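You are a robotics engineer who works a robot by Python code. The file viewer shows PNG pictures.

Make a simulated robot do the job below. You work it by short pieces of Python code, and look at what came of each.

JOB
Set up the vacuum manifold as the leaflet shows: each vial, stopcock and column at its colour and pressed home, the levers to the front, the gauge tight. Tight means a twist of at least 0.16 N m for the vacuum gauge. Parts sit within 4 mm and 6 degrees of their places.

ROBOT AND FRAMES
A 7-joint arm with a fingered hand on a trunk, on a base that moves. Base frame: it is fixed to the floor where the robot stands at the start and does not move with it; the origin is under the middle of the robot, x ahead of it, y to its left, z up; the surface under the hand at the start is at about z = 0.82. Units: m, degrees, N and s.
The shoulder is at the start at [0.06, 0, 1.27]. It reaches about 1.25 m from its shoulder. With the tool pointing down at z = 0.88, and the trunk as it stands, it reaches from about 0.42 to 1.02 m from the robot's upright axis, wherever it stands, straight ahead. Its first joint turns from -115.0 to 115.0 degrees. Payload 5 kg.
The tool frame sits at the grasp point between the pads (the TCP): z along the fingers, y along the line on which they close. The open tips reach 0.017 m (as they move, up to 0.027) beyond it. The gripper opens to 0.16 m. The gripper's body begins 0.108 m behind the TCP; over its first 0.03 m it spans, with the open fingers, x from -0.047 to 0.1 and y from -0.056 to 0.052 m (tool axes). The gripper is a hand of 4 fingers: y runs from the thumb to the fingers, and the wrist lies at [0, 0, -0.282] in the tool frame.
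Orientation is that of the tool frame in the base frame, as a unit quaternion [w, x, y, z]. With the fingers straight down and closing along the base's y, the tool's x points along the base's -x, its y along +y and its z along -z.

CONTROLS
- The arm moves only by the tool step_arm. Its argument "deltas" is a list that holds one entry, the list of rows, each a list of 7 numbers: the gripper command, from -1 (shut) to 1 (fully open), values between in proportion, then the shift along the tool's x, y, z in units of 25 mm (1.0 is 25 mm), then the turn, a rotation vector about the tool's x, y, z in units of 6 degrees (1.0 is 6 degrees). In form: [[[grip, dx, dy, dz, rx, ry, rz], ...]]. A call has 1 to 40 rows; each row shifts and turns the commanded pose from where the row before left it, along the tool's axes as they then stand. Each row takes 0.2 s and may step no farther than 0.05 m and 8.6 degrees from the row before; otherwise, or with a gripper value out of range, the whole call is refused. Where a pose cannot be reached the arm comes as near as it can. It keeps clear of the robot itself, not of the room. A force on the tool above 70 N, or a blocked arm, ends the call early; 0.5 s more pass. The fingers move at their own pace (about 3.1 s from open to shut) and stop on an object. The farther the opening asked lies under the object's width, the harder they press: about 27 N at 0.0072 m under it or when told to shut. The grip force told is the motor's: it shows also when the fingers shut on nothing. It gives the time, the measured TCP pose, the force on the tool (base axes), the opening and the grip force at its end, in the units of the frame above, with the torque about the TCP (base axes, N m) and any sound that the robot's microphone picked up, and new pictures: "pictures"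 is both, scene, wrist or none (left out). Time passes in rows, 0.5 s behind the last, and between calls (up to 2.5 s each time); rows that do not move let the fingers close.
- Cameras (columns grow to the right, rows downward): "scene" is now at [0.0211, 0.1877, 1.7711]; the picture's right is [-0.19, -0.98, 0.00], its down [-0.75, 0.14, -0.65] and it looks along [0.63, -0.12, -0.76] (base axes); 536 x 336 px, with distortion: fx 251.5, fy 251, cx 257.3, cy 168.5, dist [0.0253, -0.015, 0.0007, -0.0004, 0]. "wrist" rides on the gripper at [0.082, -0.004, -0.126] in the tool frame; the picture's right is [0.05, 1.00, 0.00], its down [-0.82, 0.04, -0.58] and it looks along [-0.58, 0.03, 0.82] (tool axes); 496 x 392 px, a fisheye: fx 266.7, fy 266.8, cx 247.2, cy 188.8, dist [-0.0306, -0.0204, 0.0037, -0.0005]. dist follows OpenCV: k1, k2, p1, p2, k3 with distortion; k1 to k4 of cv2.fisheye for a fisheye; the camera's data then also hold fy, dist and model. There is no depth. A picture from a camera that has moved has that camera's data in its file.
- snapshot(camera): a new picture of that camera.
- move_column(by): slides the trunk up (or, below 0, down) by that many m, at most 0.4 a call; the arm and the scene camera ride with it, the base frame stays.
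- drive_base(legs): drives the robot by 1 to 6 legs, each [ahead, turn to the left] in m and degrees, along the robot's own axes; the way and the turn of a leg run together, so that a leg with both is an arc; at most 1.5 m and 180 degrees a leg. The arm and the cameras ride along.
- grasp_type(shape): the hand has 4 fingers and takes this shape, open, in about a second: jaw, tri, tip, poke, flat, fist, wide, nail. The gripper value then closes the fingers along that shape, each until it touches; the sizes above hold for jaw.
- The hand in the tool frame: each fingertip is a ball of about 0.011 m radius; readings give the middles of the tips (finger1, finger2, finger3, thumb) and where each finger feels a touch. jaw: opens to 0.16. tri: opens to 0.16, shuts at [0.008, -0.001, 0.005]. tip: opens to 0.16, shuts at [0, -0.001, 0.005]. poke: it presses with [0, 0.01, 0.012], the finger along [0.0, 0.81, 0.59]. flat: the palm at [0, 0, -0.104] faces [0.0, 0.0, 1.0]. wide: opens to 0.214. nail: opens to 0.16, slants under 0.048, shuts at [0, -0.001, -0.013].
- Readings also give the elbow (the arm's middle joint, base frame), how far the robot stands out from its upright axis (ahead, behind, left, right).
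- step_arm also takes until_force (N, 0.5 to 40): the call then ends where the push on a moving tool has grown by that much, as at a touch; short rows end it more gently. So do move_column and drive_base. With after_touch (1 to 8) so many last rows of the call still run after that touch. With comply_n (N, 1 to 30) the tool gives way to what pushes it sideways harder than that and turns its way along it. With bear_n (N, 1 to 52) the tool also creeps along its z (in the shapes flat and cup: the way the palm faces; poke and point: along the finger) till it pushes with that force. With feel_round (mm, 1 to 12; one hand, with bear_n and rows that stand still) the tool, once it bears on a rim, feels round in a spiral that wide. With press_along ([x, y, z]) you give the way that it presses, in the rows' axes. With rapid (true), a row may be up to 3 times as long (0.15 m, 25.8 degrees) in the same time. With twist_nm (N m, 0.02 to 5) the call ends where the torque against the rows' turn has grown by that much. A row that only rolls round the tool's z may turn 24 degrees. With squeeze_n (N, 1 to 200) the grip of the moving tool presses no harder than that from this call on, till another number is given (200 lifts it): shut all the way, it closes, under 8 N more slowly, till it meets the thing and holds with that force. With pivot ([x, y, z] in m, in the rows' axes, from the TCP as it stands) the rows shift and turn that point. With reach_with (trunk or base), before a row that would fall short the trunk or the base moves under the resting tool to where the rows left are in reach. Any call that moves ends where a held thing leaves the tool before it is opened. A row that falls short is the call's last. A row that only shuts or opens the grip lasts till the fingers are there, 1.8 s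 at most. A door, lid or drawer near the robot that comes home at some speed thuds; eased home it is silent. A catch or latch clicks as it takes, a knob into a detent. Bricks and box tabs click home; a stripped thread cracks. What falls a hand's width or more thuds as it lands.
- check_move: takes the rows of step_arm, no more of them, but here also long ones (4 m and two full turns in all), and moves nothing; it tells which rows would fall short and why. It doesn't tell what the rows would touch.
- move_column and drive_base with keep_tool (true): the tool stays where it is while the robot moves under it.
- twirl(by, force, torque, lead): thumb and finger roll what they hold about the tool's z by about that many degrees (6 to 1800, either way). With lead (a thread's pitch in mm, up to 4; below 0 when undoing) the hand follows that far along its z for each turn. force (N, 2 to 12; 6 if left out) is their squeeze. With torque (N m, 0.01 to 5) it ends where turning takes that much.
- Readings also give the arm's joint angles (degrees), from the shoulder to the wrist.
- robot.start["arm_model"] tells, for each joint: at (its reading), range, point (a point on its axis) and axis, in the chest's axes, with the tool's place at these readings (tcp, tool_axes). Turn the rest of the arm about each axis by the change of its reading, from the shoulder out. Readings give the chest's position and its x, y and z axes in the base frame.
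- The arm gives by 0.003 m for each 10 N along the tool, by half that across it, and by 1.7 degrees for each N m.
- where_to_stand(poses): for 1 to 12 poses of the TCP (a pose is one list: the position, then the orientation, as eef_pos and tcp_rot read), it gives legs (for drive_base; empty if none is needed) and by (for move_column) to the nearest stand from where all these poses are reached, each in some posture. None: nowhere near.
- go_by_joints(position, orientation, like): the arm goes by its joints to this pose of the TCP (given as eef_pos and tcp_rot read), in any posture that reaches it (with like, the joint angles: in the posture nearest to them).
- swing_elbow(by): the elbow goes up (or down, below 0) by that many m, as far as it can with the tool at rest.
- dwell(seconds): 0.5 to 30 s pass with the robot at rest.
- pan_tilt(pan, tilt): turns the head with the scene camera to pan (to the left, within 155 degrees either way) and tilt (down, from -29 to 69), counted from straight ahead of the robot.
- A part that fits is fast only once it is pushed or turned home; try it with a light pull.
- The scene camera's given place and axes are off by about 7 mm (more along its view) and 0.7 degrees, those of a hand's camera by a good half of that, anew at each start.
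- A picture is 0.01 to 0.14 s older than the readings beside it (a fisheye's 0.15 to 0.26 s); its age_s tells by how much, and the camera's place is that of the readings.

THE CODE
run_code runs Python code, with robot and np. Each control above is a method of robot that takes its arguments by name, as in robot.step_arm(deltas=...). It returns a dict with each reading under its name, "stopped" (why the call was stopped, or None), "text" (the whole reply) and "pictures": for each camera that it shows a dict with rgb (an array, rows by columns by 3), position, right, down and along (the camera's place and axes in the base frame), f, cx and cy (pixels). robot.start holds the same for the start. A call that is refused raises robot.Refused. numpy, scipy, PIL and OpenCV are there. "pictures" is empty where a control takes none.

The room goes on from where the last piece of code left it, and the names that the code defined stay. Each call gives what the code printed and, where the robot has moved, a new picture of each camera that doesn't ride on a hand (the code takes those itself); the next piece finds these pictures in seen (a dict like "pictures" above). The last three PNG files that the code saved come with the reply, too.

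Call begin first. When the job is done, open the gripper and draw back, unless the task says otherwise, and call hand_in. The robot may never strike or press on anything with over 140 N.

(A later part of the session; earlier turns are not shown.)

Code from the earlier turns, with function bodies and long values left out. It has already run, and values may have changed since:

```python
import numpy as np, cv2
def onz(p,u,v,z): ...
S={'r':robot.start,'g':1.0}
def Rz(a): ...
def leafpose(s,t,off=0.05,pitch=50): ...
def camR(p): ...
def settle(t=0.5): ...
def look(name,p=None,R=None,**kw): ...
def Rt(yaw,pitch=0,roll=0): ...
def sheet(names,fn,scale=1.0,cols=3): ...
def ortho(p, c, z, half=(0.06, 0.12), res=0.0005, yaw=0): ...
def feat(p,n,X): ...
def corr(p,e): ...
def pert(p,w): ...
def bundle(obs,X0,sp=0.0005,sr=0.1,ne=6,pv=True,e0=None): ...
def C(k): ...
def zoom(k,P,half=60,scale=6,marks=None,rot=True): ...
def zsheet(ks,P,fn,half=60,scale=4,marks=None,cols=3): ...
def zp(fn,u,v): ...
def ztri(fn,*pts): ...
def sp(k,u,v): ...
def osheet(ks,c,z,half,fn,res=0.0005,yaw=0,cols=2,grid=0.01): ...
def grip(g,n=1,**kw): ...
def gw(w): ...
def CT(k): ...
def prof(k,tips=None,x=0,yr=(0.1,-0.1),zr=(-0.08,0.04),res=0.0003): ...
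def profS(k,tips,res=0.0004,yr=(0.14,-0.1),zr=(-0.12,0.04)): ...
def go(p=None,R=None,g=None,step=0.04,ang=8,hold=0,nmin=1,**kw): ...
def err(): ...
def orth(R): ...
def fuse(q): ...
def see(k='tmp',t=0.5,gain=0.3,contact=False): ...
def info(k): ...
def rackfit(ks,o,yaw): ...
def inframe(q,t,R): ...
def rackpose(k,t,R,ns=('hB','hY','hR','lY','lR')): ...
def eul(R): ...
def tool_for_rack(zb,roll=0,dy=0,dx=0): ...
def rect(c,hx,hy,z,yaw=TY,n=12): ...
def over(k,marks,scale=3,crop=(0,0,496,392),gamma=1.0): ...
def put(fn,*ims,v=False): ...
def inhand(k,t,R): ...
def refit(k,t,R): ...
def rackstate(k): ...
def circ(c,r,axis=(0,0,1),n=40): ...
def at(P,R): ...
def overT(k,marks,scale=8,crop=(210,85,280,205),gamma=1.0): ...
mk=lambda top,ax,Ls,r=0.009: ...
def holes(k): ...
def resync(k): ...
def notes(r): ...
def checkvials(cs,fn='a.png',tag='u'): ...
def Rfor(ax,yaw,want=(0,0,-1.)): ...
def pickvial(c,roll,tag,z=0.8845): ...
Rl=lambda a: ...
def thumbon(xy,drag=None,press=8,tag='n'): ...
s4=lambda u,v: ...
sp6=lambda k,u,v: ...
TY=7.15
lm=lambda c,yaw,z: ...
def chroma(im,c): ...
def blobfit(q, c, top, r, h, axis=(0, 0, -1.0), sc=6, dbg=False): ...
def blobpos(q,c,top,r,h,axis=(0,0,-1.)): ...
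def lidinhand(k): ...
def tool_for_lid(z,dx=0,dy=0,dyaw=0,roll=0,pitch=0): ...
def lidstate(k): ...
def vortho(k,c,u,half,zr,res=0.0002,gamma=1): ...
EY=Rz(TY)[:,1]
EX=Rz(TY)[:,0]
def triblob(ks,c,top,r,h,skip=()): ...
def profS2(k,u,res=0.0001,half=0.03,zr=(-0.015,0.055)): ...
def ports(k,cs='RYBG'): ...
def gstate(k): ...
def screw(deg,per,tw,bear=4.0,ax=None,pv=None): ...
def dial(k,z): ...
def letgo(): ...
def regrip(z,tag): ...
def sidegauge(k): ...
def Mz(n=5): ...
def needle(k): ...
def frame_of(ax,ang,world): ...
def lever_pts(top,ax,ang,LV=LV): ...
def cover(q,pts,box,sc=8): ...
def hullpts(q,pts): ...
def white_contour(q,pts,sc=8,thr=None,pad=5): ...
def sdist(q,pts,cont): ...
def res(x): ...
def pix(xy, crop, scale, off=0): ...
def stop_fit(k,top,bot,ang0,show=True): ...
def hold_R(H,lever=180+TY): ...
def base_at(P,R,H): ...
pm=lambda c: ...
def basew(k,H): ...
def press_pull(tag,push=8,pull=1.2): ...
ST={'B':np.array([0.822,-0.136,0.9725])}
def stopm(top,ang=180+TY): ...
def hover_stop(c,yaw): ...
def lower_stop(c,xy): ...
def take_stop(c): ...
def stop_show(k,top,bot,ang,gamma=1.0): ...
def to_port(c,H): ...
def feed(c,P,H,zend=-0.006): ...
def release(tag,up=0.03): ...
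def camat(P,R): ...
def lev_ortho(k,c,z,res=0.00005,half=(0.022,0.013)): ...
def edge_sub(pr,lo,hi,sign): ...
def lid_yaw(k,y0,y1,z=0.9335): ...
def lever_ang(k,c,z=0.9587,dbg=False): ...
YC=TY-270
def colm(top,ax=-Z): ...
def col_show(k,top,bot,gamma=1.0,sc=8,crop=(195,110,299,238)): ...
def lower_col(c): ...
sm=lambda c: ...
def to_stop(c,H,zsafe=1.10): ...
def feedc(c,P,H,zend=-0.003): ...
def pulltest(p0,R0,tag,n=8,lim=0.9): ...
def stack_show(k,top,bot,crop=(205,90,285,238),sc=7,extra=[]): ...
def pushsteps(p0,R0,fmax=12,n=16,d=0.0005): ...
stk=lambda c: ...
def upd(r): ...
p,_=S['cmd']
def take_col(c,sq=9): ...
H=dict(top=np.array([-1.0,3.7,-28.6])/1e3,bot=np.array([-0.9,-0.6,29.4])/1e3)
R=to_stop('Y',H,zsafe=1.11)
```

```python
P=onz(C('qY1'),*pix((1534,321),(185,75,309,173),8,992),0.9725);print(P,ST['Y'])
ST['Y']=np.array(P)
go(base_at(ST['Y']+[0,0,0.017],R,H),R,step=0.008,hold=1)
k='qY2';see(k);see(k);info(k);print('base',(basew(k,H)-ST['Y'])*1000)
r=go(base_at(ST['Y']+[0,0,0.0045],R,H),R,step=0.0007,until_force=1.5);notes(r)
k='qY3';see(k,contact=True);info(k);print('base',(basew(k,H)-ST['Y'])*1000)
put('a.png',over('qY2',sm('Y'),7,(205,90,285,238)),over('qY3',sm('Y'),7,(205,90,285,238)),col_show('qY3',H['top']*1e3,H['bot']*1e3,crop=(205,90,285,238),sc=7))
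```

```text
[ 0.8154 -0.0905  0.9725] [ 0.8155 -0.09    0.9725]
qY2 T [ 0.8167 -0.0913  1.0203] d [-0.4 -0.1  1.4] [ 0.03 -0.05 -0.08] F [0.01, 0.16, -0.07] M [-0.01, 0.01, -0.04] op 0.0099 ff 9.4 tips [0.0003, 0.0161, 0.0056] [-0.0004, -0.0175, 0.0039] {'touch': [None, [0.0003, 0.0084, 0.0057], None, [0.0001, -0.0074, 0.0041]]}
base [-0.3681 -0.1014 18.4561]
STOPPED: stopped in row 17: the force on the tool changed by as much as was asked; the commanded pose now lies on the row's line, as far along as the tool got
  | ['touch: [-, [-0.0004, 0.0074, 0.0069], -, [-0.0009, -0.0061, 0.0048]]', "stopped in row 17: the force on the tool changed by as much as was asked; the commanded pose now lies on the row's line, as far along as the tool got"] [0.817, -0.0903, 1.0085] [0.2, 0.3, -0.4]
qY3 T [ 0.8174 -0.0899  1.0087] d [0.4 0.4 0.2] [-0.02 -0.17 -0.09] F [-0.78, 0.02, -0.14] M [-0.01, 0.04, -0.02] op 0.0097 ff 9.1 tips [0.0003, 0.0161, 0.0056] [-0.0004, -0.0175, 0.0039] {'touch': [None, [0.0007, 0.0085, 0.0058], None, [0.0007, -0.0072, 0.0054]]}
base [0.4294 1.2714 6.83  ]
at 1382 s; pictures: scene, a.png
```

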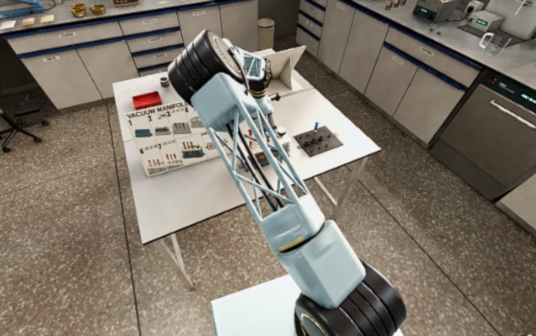

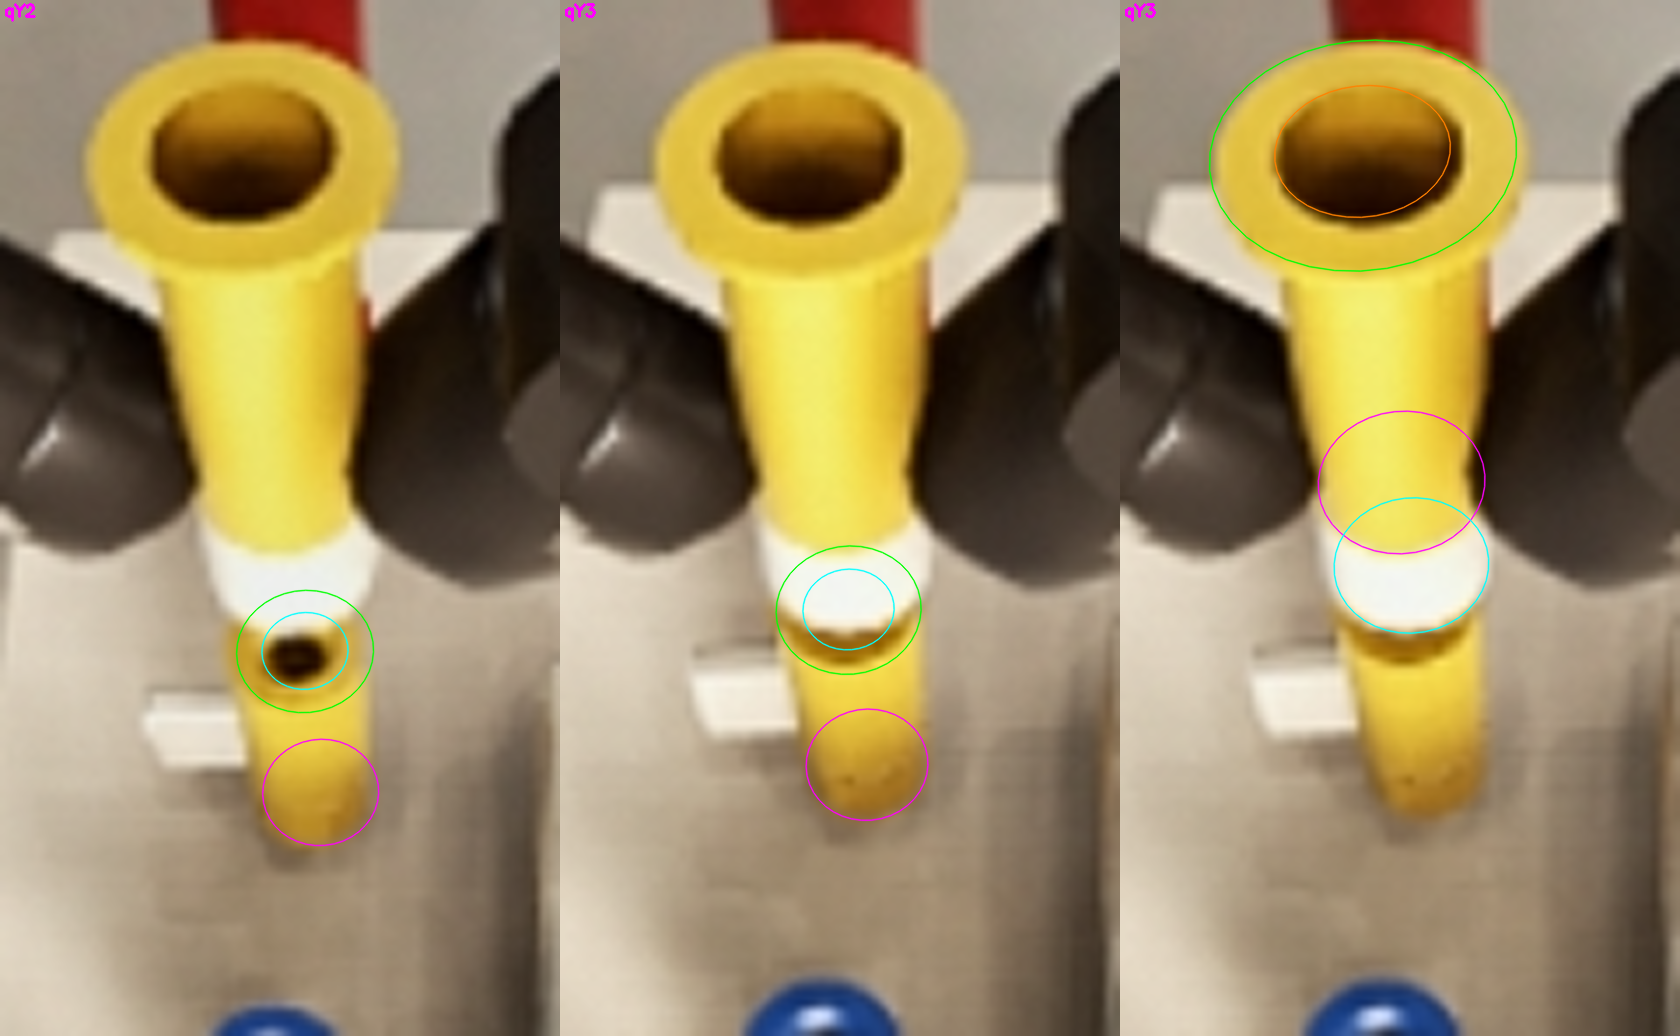

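```python
resync('qY3')
p,R0=S['cmd']
go(p-EX*0.0008-EY*0.0003,R0,hold=2)
p0,R0=S['cmd']
pushsteps(p0,R0,fmax=6,n=18)
k='qY4';see(k,contact=True);info(k);print('base',(basew(k,H)-ST['Y'])*1000)
put('a.png',over('qY3',[],7,(205,90,285,238)),col_show('qY4',H['top']*1e3,H['bot']*1e3,crop=(205,90,285,238),sc=7))
```

```text
0.5 [0.8176, -0.0908, 1.0089] [-0.24, 0.11, 0.17] []
1.0 [0.8175, -0.0907, 1.008] [-0.32, 0.33, -0.1] []
1.5 [0.8175, -0.0907, 1.008] [-0.55, 0.34, -0.35] []
2.0 [0.8177, -0.092, 1.0069] [-0.27, 0.62, 0.03] []
2.5 [0.8177, -0.092, 1.0069] [-0.62, 0.03, -0.16] []
3.0 [0.8175, -0.0925, 1.0067] [-0.46, 0.48, 0.18] []
3.5 [0.8183, -0.0918, 1.0057] [-0.14, 0.26, -0.29] []
4.0 [0.8183, -0.0918, 1.0058] [-0.16, 0.34, -0.08] []
4.5 [0.8179, -0.0906, 1.0036] [-0.43, 0.16, 0.21] []
5.0 [0.817, -0.0905, 1.0032] [-0.01, 0.09, -0.33] []
5.5 [0.817, -0.0906, 1.0032] [-0.26, -0.21, 0.04] []
   !!! 1393.4 ['heard: snap, pop']
6.0 [0.8159, -0.0902, 1.0037] [0.06, 0.17, 2.25] ['heard: snap, pop']
qY4 T [ 0.8165 -0.0906  1.004 ] d [-0.2 -0.3  1.3] [0.06 0.06 0.12] F [0.49, 0.3, 2.58] M [-0.01, 0.02, 0.02] op 0.0097 ff 9.0 tips [0.0003, 0.0161, 0.0056] [-0.0004, -0.0175, 0.0039] {'touch': [None, [0.0003, 0.0082, 0.0054], None, [0.0005, -0.0065, 0.005]]}
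base [-0.5481  0.5824  2.1322]
at 1394 s; pictures: scene, a.png
```

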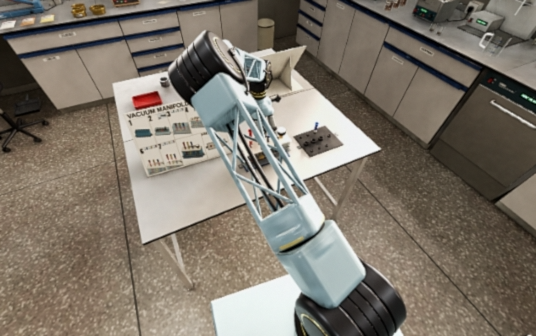

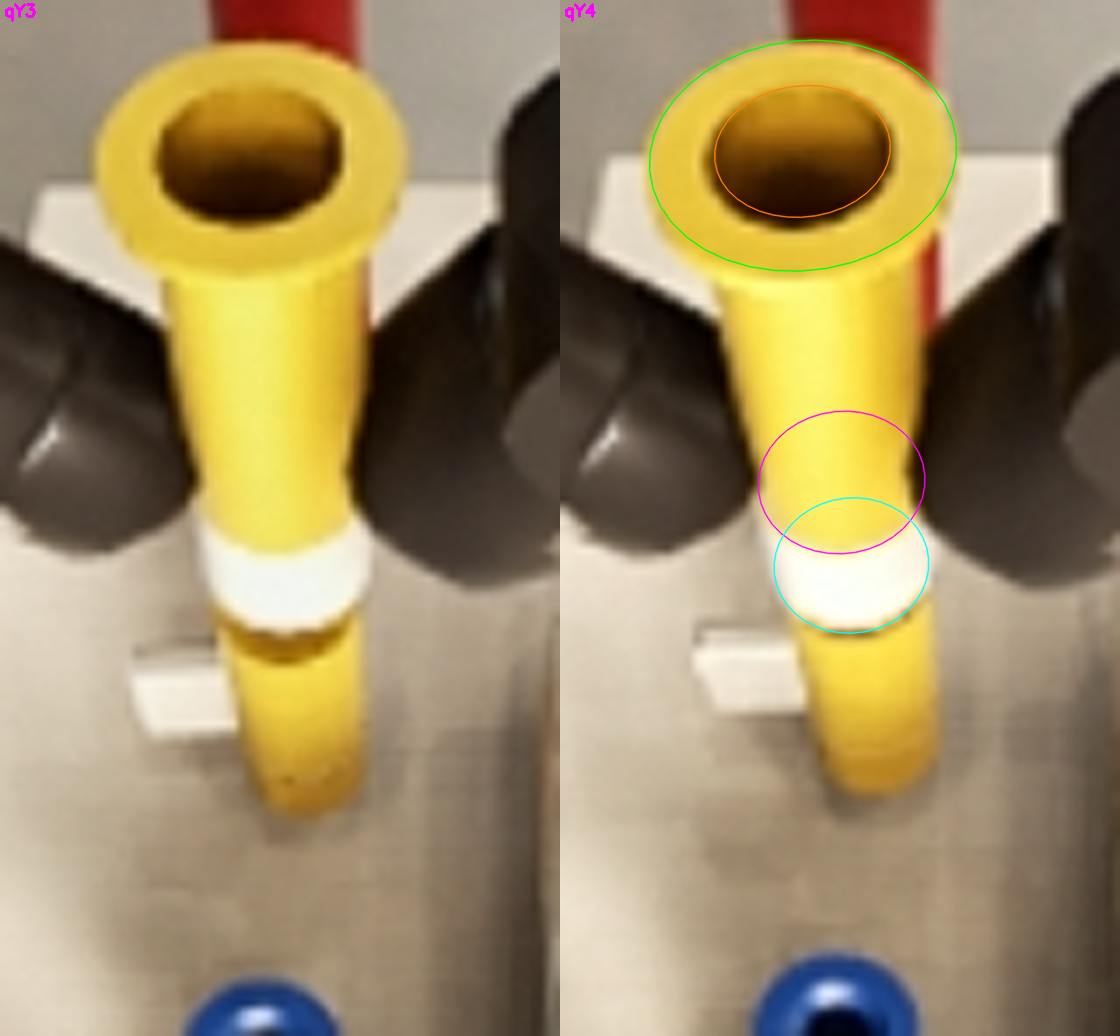

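```python
resync('qY4')
p0,R0=S['cmd']
pulltest(p0,R0,'qY5',n=9,lim=0.8)
put('a.png',over('qY4',[],7,(205,90,285,238)),over('qY5',[],7,(205,90,285,238)))
```

```text
0 [0.8159, -0.0902, 1.0037] [0.2, 0.41, 2.69]
  up 0.5 [0.8159, -0.0901, 1.0038] [0.1, 0.27, 1.0] []
  up 1.0 [0.8161, -0.0899, 1.0039] [0.0, 0.09, 0.31] []
  up 1.5 [0.817, -0.0908, 1.0048] [0.01, 0.22, -0.28] []
  up 2.0 [0.817, -0.0909, 1.0048] [-0.02, -0.12, -0.13] []
  up 2.5 [0.817, -0.0909, 1.0048] [-0.06, 0.13, 0.15] []
  up 3.0 [0.8172, -0.0912, 1.005] [0.07, 0.25, -0.06] []
  up 3.5 [0.8171, -0.0911, 1.0051] [0.07, 0.12, -0.14] []
  up 4.0 [0.8171, -0.0911, 1.0052] [0.15, -0.22, -0.11] []
  up 4.5 [0.817, -0.0912, 1.007] [0.18, -0.12, -0.13] []
qY5 T [ 0.817  -0.0909  1.0072] d [ 0.5 -0.2 -1.3] [ 0.05 -0.02  0.01] F [0.05, -0.11, -0.06] M [-0.02, 0.02, 0.01] op 0.0097 ff 9.1 tips [0.0003, 0.0161, 0.0056] [-0.0004, -0.0175, 0.0039] {'touch': [None, [0.0005, 0.0087, 0.0065], None, [-0.0008, -0.007, 0.0056]]}
at 1408 s; pictures: scene, a.png
```

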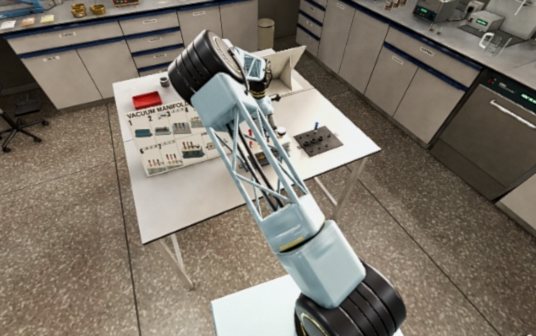

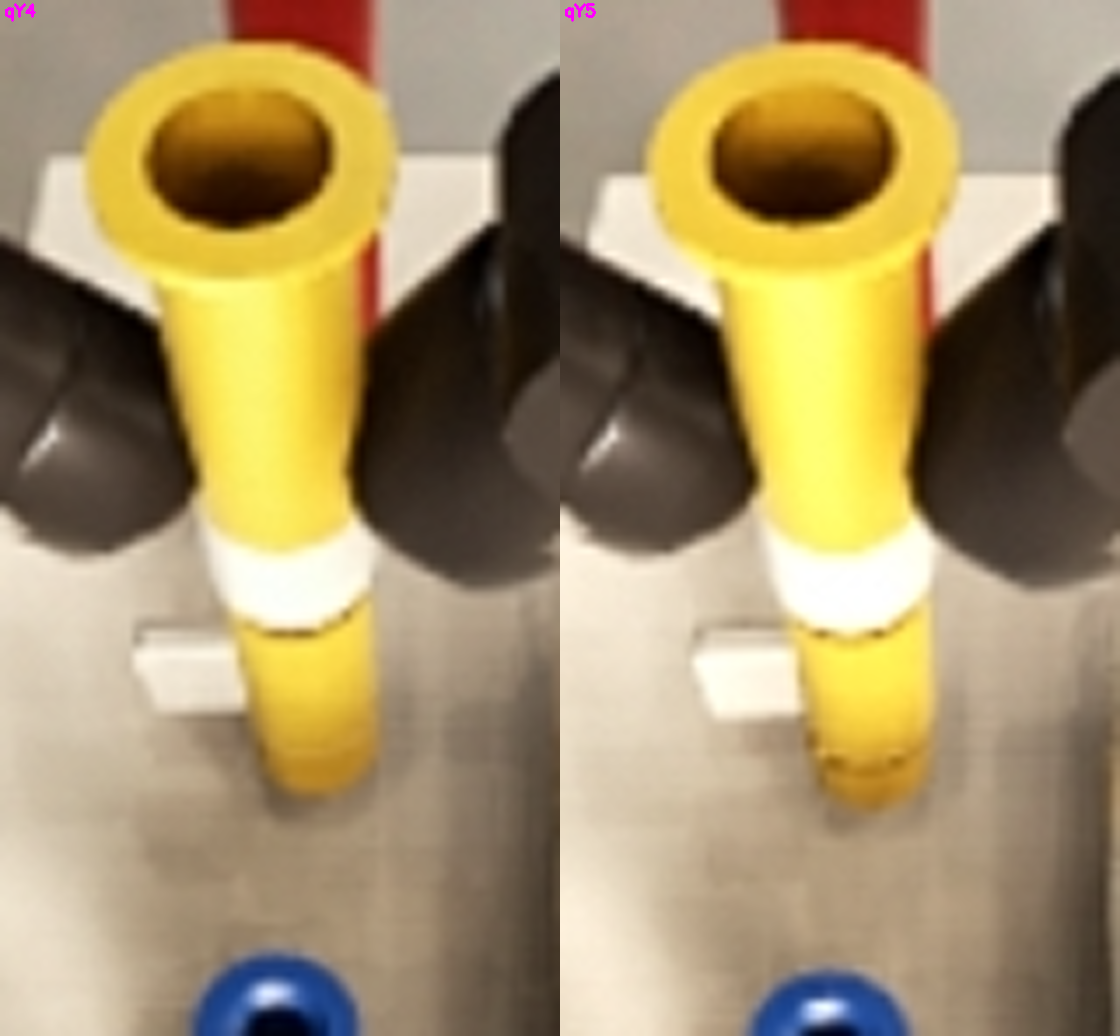

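```python
resync('qY5')
p,R0=S['cmd']
b=p+R0@H['bot'];R=Rz(-3.7)@R0
r=go(b-R@H['bot'],R,ang=0.8,hold=2);notes(r)
see('qY6',contact=True);info('qY6')
p,_=S['cmd']
r=go(p-[0,0,0.006],R,step=0.0005,until_force=1.5);notes(r)
see('qY7',contact=True);info('qY7');resync('qY7')
r=grip(gw(0.025),4);notes(r)
see('qY8');info('qY8')
p,R=S['cmd']
r=go([p[0],p[1],0.980],R,step=0.003,until_force=1.5);notes(r)
see('qY9');info('qY9')
put('a.png',over('qY7',[],7,(205,90,285,238)),over('qY8',[],7,(205,90,285,238)),over('qY9',[],7,(205,90,285,238)))
```

```text
| ['touch: [-, [-0.0002, 0.0076, 0.006], -, [0.0005, -0.0076, 0.0054]]'] [0.8174, -0.0916, 1.0072] [-0.04, 0.06, -0.47]
qY6 T [ 0.8169 -0.0917  1.0073] d [-0.1 -0.7  0.1] [-0.06  0.05  0.23] F [0.26, 0.31, -0.26] M [-0.02, 0.0, 0.02] op 0.0097 ff 9.4 tips [0.0003, 0.0161, 0.0056] [-0.0004, -0.0175, 0.0039] {'touch': [None, [-0.0006, 0.0074, 0.0055], None, [0.0001, -0.0071, 0.005]]}
STOPPED: stopped in row 9: the force on the tool changed by as much as was asked; the commanded pose now lies on the row's line, as far along as the tool got
  | ['touch: [-, [0.001, 0.0076, 0.0057], -, [0.0002, -0.0065, 0.0054]]', "stopped in row 9: the force on the tool changed by as much as was asked; the commanded pose now lies on the row's line, as far along as the tool got"] [0.8157, -0.0909, 1.0032] [-0.2, -0.6, 0.6]
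qY7 T [ 0.8163 -0.0907  1.0036] d [0.6 0.2 0.4] [-0.02 -0.1  -0.1 ] F [0.34, 0.05, 0.39] M [0.0, 0.02, 0.02] op 0.0097 ff 8.9 tips [0.0003, 0.0161, 0.0056] [-0.0004, -0.0175, 0.0039] {'touch': [None, [0.0004, 0.0085, 0.0056], None, [-0.0001, -0.0072, 0.0047]]}
  | [] [0.8158, -0.0909, 1.003] [-0.26, 0.0, 0.36]
qY8 T [ 0.8163 -0.0907  1.0035] d [ 0.   0.  -0.2] [ 0.   -0.01 -0.  ] F [-0.61, 0.23, -0.39] M [0.02, 0.0, 0.01] op 0.0239 ff 0.1 tips [-0.0002, 0.0233, 0.0064] [0.0004, -0.0246, 0.0042] {}
  | [] [0.8169, -0.0915, 0.9794] [0.1, -0.3, -0.6]
qY9 T [ 0.8166 -0.091   0.9803] d [ 0.5 -0.4  0.5] [ 0.01  0.04 -0.02] F [0.54, 0.42, 0.14] M [0.01, -0.01, 0.05] op 0.0239 ff 0.1 tips [-0.0002, 0.0233, 0.0064] [0.0004, -0.0246, 0.0042] {}
at 1417 s; pictures: scene, a.png
```

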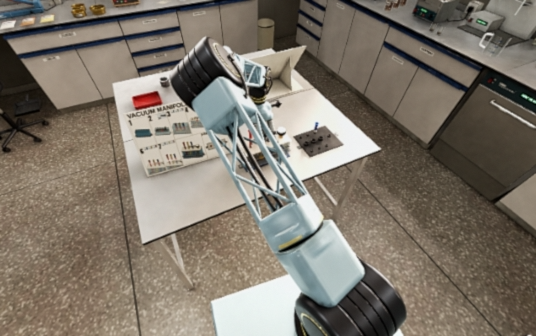

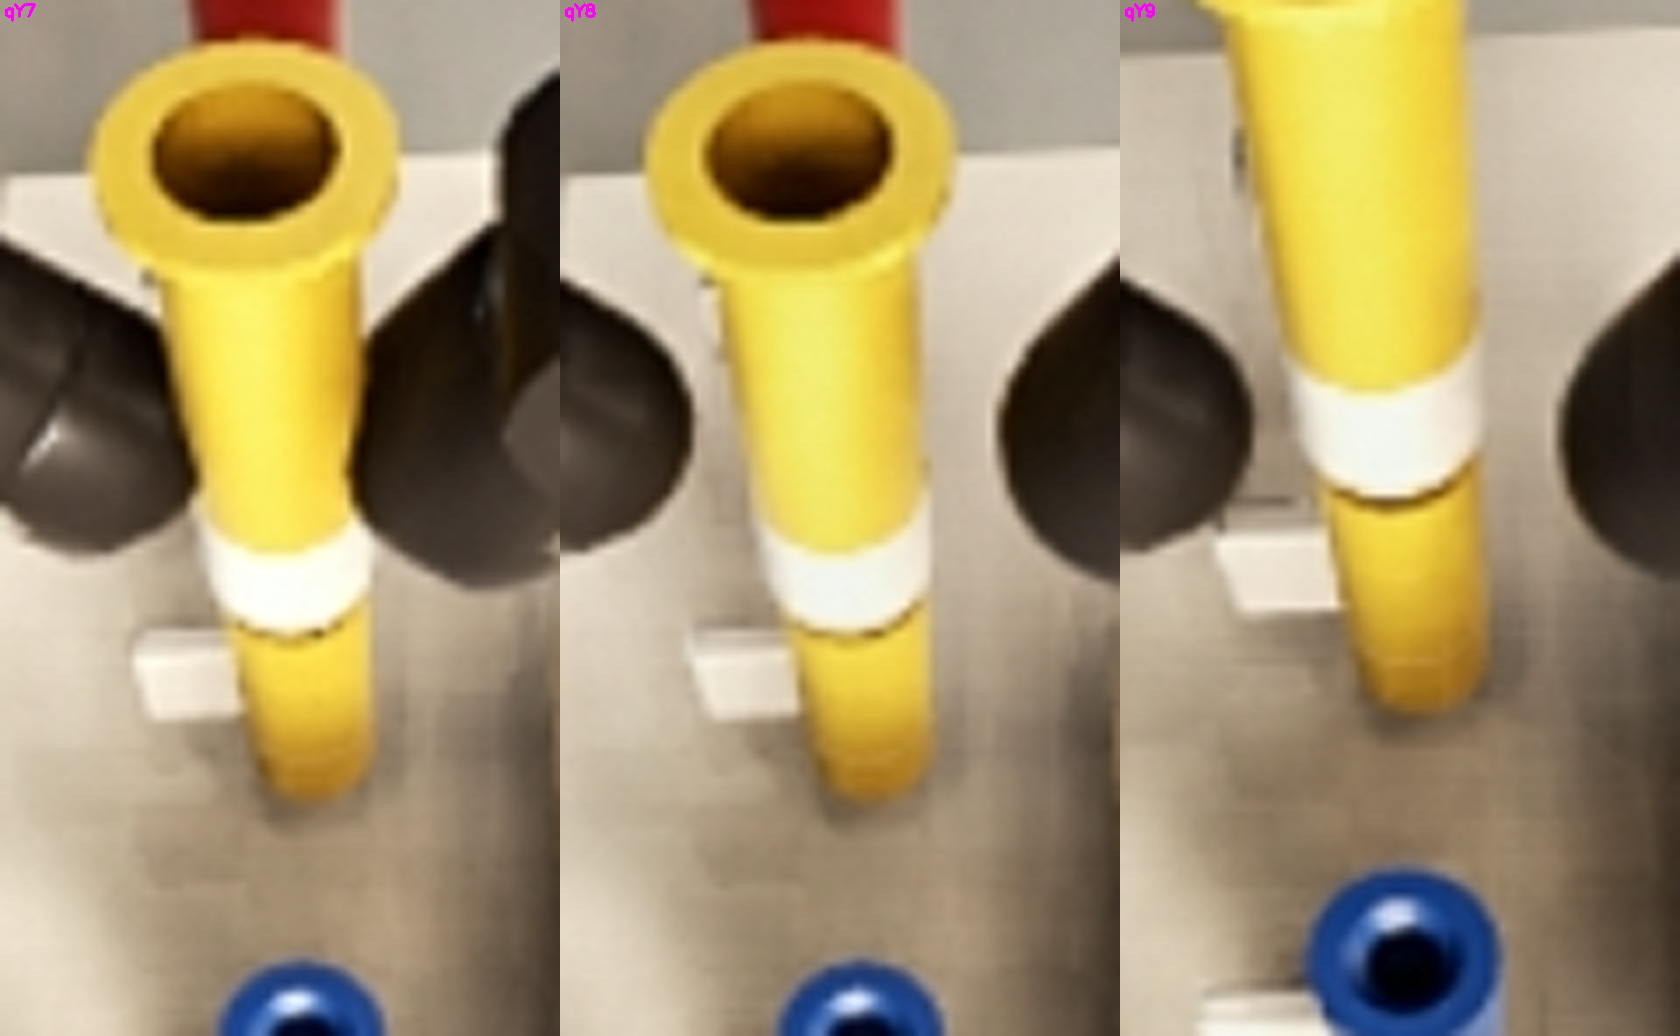

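```python
p,R=S['cmd']
r=go([p[0]-0.0003,p[1],0.9755],R,step=0.001,until_force=1.5);notes(r)
see('qY10');info('qY10')
r=grip(-1,1,squeeze_n=6);notes(r)
r=grip(-1,4,squeeze_n=6);notes(r)
r=grip(-1,2,squeeze_n=10);notes(r)
see('qY11',contact=True);info('qY11')
put('a.png',over('qY10',[],7,(205,100,285,248)),over('qY11',[],7,(205,100,285,248)));put('b.png',over('qY11',[],2))
```

```text
| ['touch: [-, -, -, [-0.0036, -0.0278, 0.0186]]'] [0.8159, -0.0896, 0.976] [-0.1, 0.4, 2.1]
qY10 T [ 0.8159 -0.0905  0.9758] d [-0.3  0.6  0.5] [-0.01 -0.06  0.09] F [0.24, 0.06, 1.57] M [0.0, -0.04, -0.03] op 0.0239 ff 0.0 tips [-0.0002, 0.0233, 0.0064] [0.0004, -0.0246, 0.0042] {'touch': [None, None, None, [-0.0051, -0.0281, 0.0187]]}
   !!! 1420.1 ['heard: snap']
  | ['touch: [-, [-0.0008, 0.0139, 0.0179], -, [-0.0003, -0.009, 0.0049]]', 'heard: snap'] [0.8157, -0.0913, 0.9781] [-0.7, -0.2, 2.44]
  | ['touch: [-, [-0.0013, 0.0132, 0.0174], -, [-0.0004, -0.0094, 0.0047]]'] [0.8162, -0.0913, 0.9776] [-1.1, 0.06, 3.62]
  | ['touch: [-, [-0.0006, 0.0143, 0.018], -, [-0.0009, -0.0089, 0.005]]'] [0.8158, -0.0907, 0.9784] [-1.08, 0.04, 3.48]
qY11 T [ 0.8155 -0.0917  0.9781] d [-0.6 -1.   2.4] [ 0.03  0.39 -0.02] F [-1.25, 0.15, 3.08] M [-0.05, 0.16, -0.02] op 0.0103 ff 10.1 tips [-0.0001, 0.0161, 0.0062] [-0.0007, -0.0193, 0.0041] {'touch': [None, [-0.0012, 0.0136, 0.0189], None, [-0.0006, -0.0088, 0.0044]]}
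at 1423 s; pictures: scene, a.png, b.png
```

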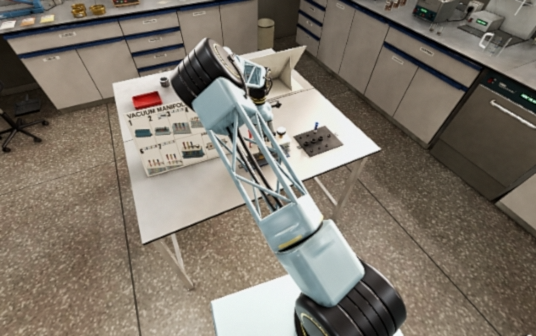

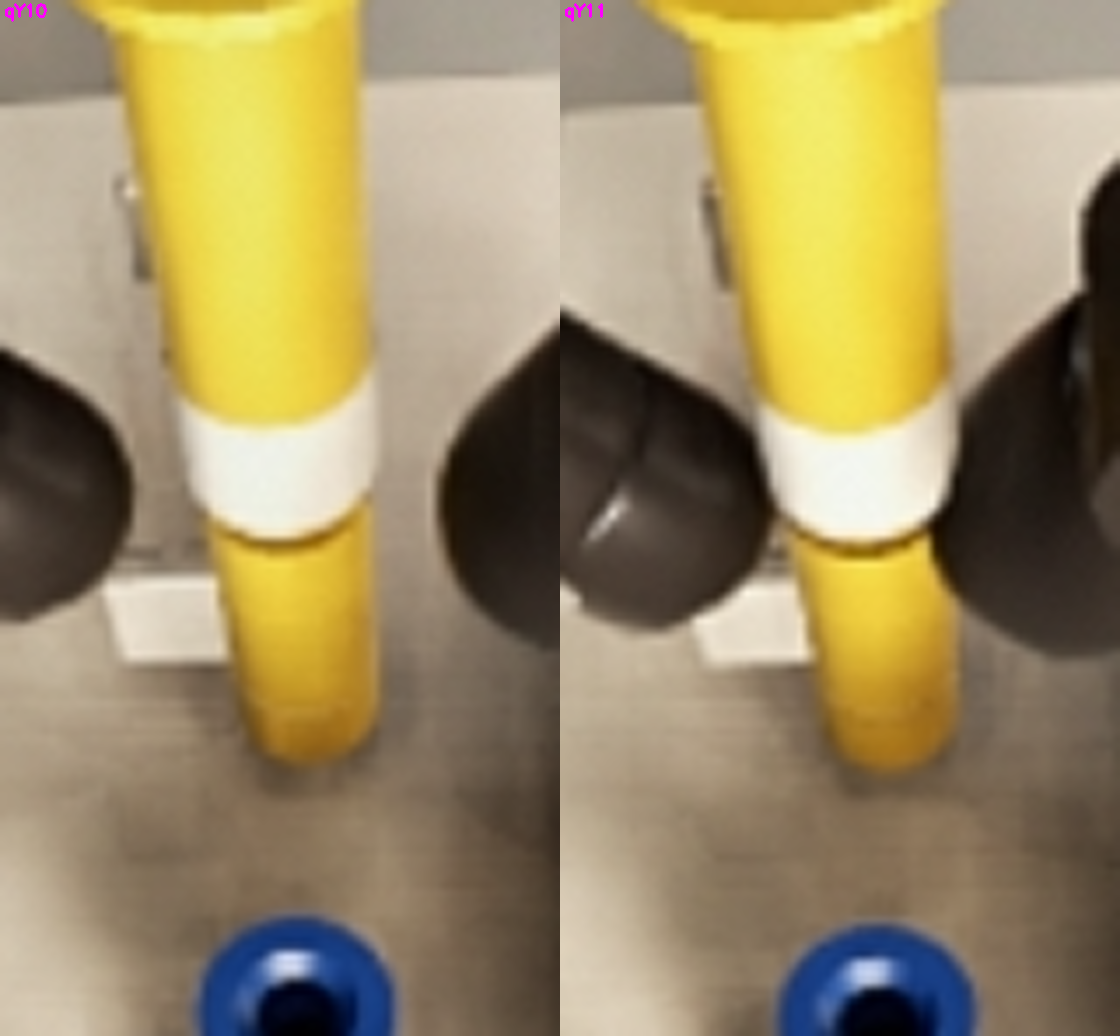

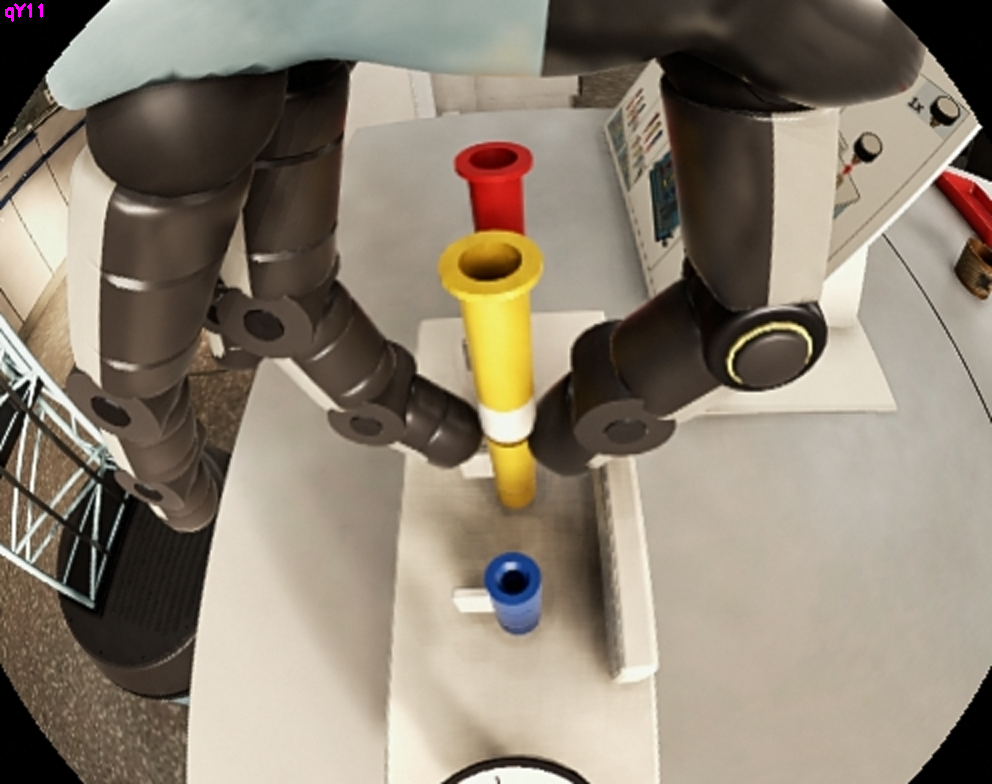

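```python
p,R=S['cmd']
r=go([p[0],p[1],0.9785],R,step=0.001,hold=2);notes(r)
r=grip(gw(0.025),4);notes(r)
r=go([p[0],p[1],1.0035],R,step=0.003,until_force=2);notes(r)
see('qY12');see('qY12');info('qY12')
put('a.png',over('qY8',[],7,(205,90,285,238)),over('qY12',[],7,(205,90,285,238)))
```

```text
| ['touch: [-, [-0.0008, 0.0134, 0.019], -, [-0.0011, -0.0093, 0.0045]]'] [0.8157, -0.0907, 0.9789] [-0.18, -0.39, -0.95]
  | [] [0.8159, -0.0899, 0.9788] [0.09, -0.06, -0.44]
  | [] [0.8171, -0.0919, 1.0032] [0.1, 0.0, -0.3]
qY12 T [ 0.8167 -0.0914  1.0032] d [ 0.6 -0.7 -0.3] [ 0.03  0.01 -0.  ] F [0.53, -0.04, 0.44] M [0.01, -0.03, -0.04] op 0.0257 ff 0.0 tips [0.0003, 0.0247, 0.0065] [-0.0007, -0.0251, 0.005] {}
at 1429 s; pictures: scene, a.png
```

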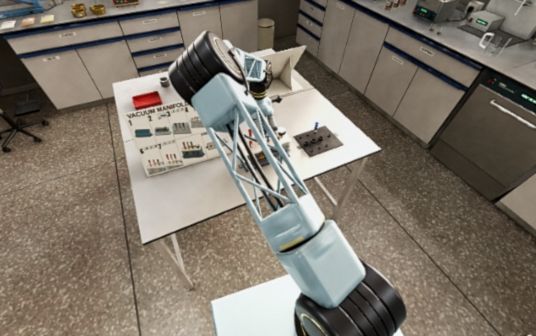

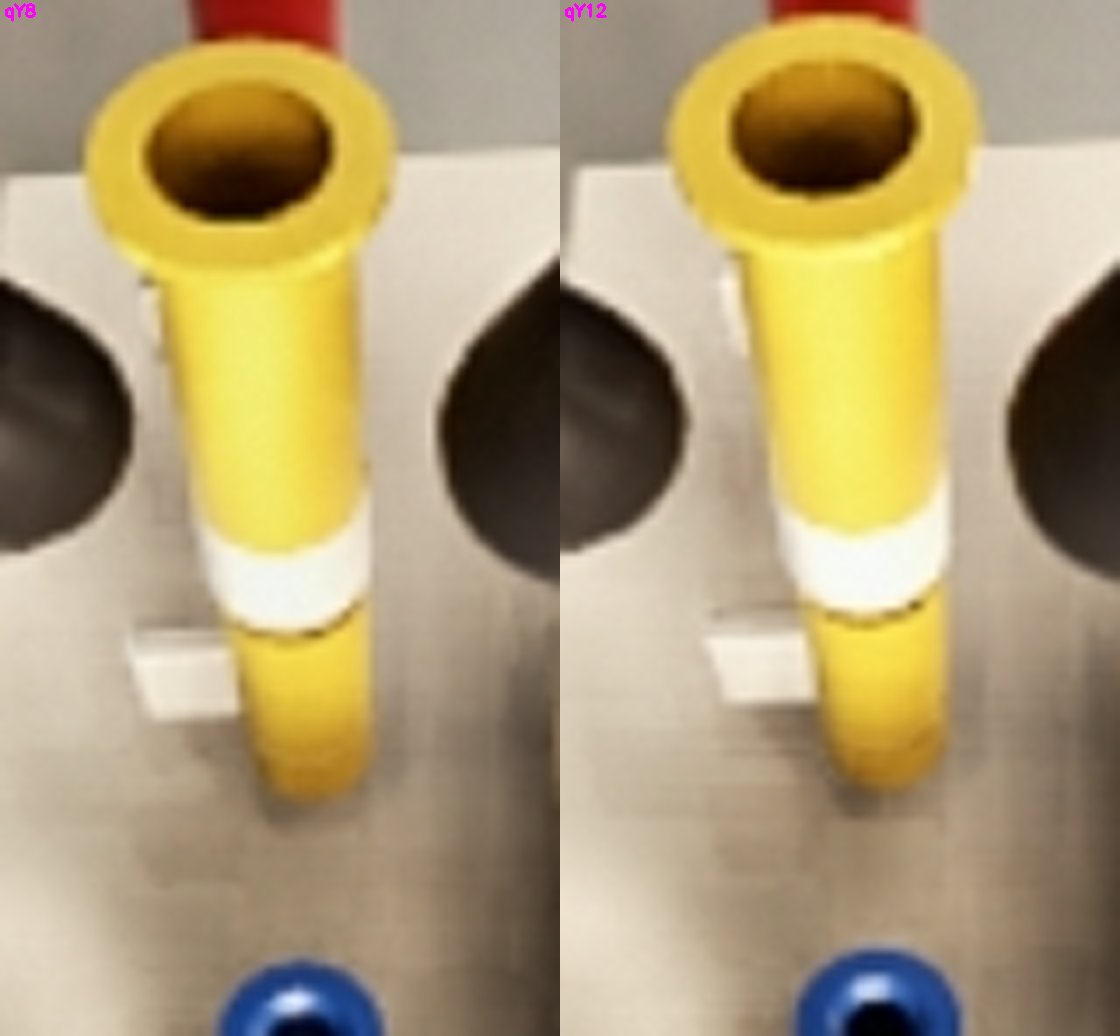

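```python
p,R=S['cmd']
grip(gw(0.034),2)
r=go(p+[0,0,0.06]+R@np.array([0,0.001,0]),R,step=0.005,until_force=2);notes(r)
assert not r['stopped']
p,_=S['cmd'];go([p[0],p[1],1.09],step=0.02)
R=Rt(YC)
go([0.89,-0.40,1.08],R,step=0.03)
lower_col('B')
```

```text
| [] [0.8153, -0.0908, 1.0632] [-0.5, -0.4, 0.3]
  | [] [0.9053, -0.4372, 0.8684] [-0.3, 0.1, 1.2]
cB3 T [ 0.905  -0.4372  0.867 ] d [-0.4  0.5 -0. ] [ 0.17 -0.14  0.01] F [-0.31, -0.04, 0.21] M [-0.02, -0.01, -0.01] op 0.0316 ff 0.1 tips [0.0001, 0.0277, 0.006] [0.0002, -0.0293, 0.0038] {}
at 1444 s; pictures: scene, a.png
```

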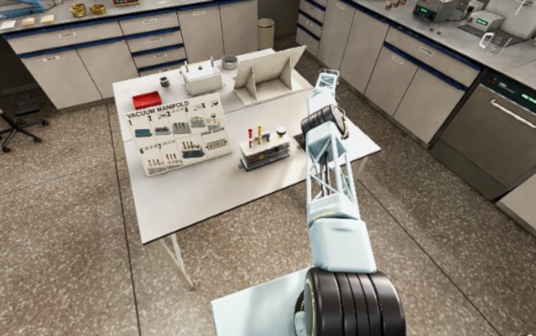

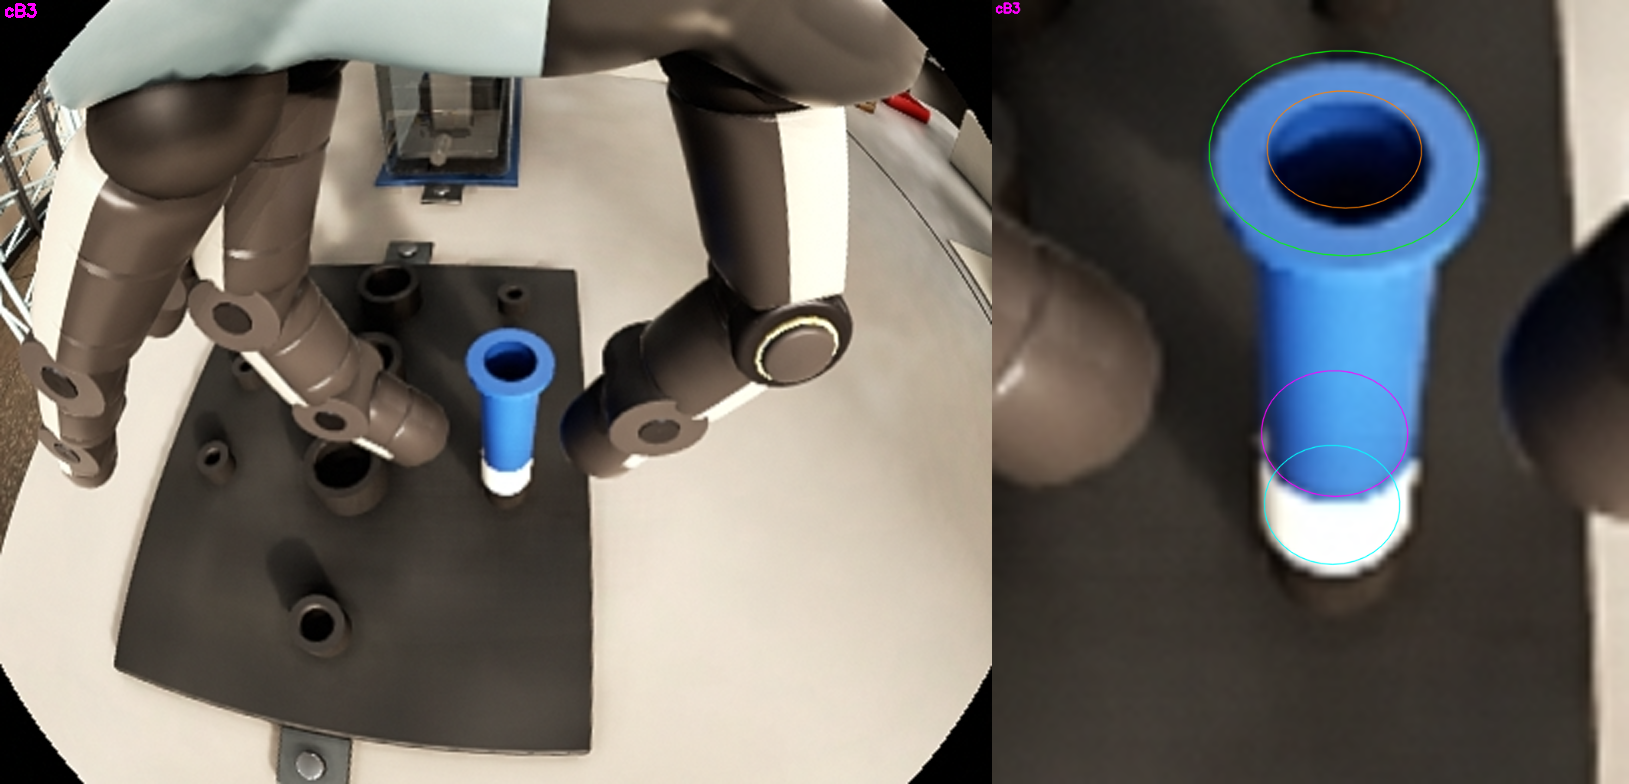

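```python
p,_=S['cmd'];go(p+R@np.array([0.0009,0,0]),R,hold=2)
take_col('B')
put('a.png',*[col_show(k,[-1.0,3.7,-28.6],[-0.9,-0.6,29.4],crop=(205,90,285,238),sc=7) for k in ['cY7','cB5','cB7']])
```

```text
| ['touch: [-, [0.0008, 0.0068, 0.0054], -, [-0.0001, -0.0075, 0.0042]]'] [0.9054, -0.4387, 0.8681] [0.04, 0.09, 0.08]
  | ['touch: [-, [0.0004, 0.007, 0.0063], -, [0.0, -0.0081, 0.0047]]'] [0.9054, -0.4387, 0.8681] [-0.27, -0.01, -0.25]
cB5 T [ 0.9051 -0.439   0.8683] d [-0.2 -0.8  1.3] [-0.42  0.08 -0.03] F [0.03, 0.03, -0.15] M [-0.04, -0.05, 0.0] op 0.0108 ff 9.1 tips [0.0006, 0.0153, 0.0056] [-0.0003, -0.0182, 0.0042] {'touch': [None, [-0.0001, 0.0068, 0.0056], None, [-0.0006, -0.0078, 0.0041]]}
  | ['touch: [-, [-0.0004, 0.0068, 0.0061], -, [-0.0003, -0.0074, 0.004]]'] [0.9059, -0.4389, 0.8812] [0.0, 0.8, 0.8]
  | ['touch: [-, [-0.0001, 0.0071, 0.0058], -, [-0.0008, -0.0078, 0.0043]]'] [0.9052, -0.4378, 0.9368] [0.1, -0.4, -0.1]
cB7 T [ 0.9049 -0.438   0.9369] d [-0.6  0.3 -0.1] [-0.25 -0.08  0.03] F [0.34, 0.27, -0.16] M [-0.04, 0.0, -0.03] op 0.0108 ff 9.5 tips [0.0006, 0.0153, 0.0056] [-0.0003, -0.0182, 0.0042] {'touch': [None, [-0.0007, 0.0071, 0.0058], None, [-0.0003, -0.0077, 0.0042]]}
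at 1452 s; pictures: scene, a.png
```

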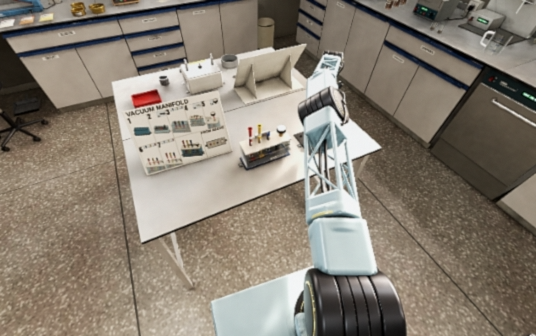

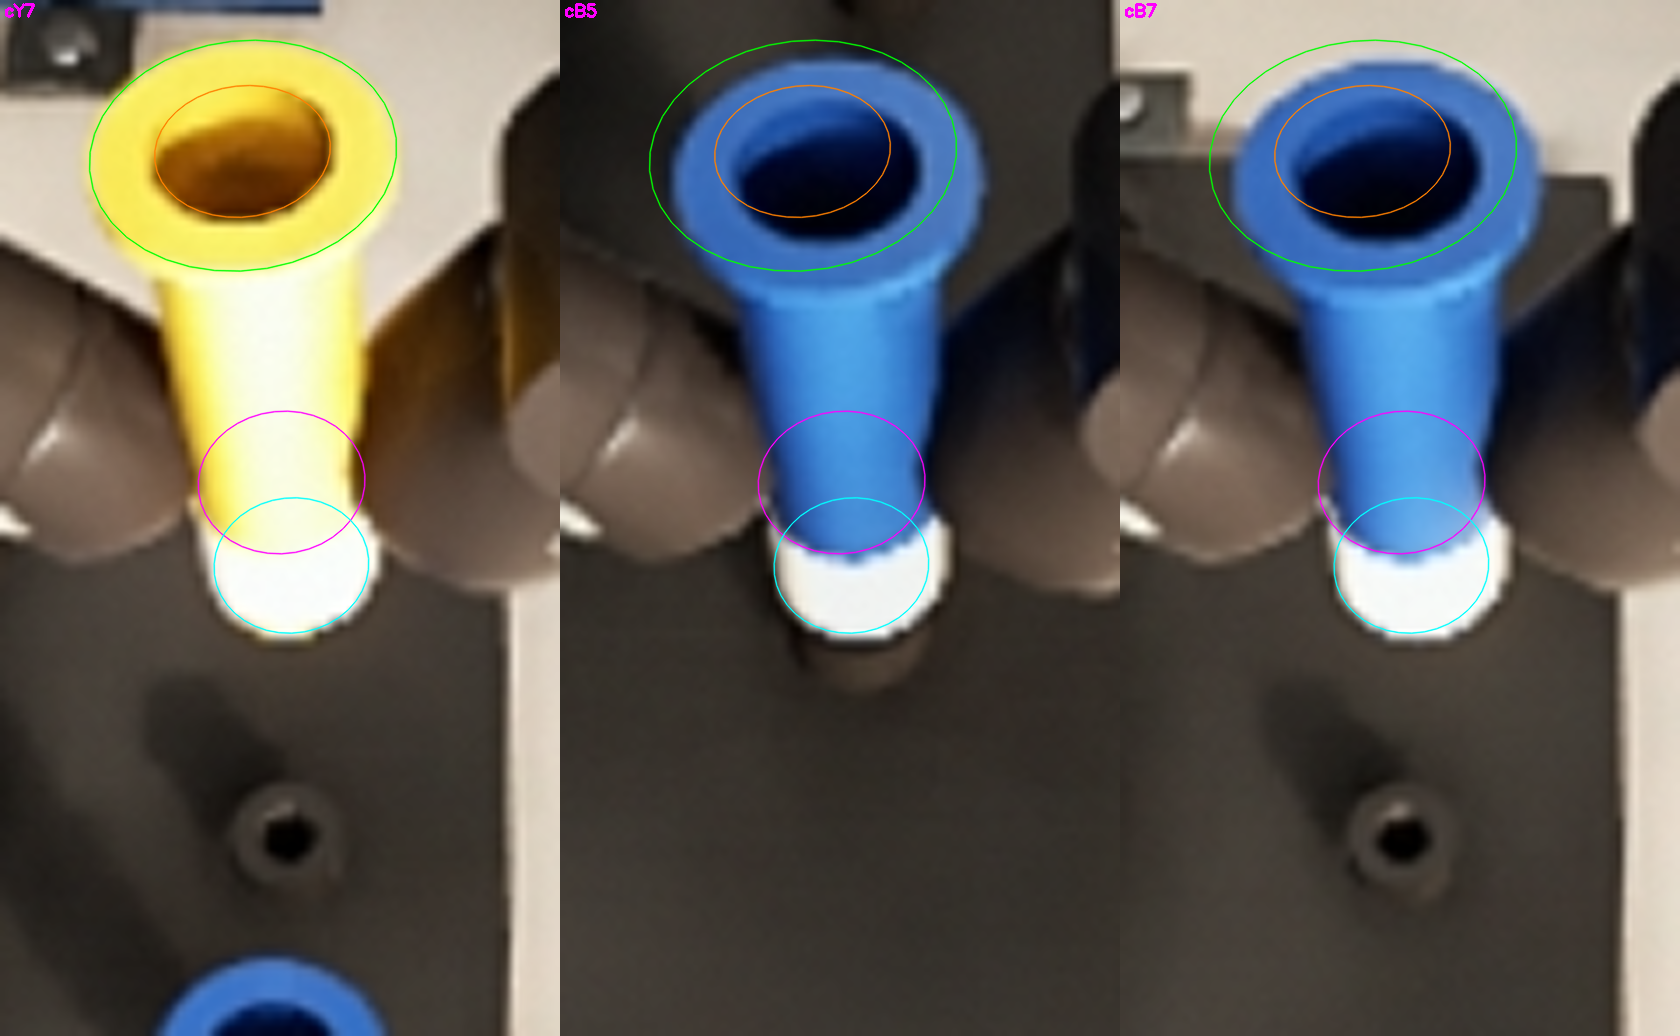

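```python
H=dict(top=np.array([-0.4,2.0,-27.3])/1e3,bot=np.array([-0.9,-1.35,30.7])/1e3)
put('b.png',col_show('cB7',H['top']*1e3,H['bot']*1e3,crop=(205,130,285,238),sc=7))
ST['B']=np.array([0.8213,-0.1349,0.9725])
R=to_stop('B',H,zsafe=1.11)
```

```text
[-82.8358  -0.4931 176.6943]
qB1 T [ 0.8218 -0.1354  1.0405] d [-0.   0.1 -0.2] [ 0.17  0.07 -0.04] F [0.04, 0.12, 0.26] M [-0.01, 0.03, 0.01] op 0.0107 ff 8.7 tips [0.0006, 0.0153, 0.0056] [-0.0003, -0.0182, 0.0042] {'touch': [None, [-0.0005, 0.0077, 0.0053], None, [0.0008, -0.0077, 0.0041]]}
[-15.5, 55.8, -43.2, 79.9, 37.8, 62.6, 138.8]
at 1459 s; pictures: scene, b.png, a.png
```

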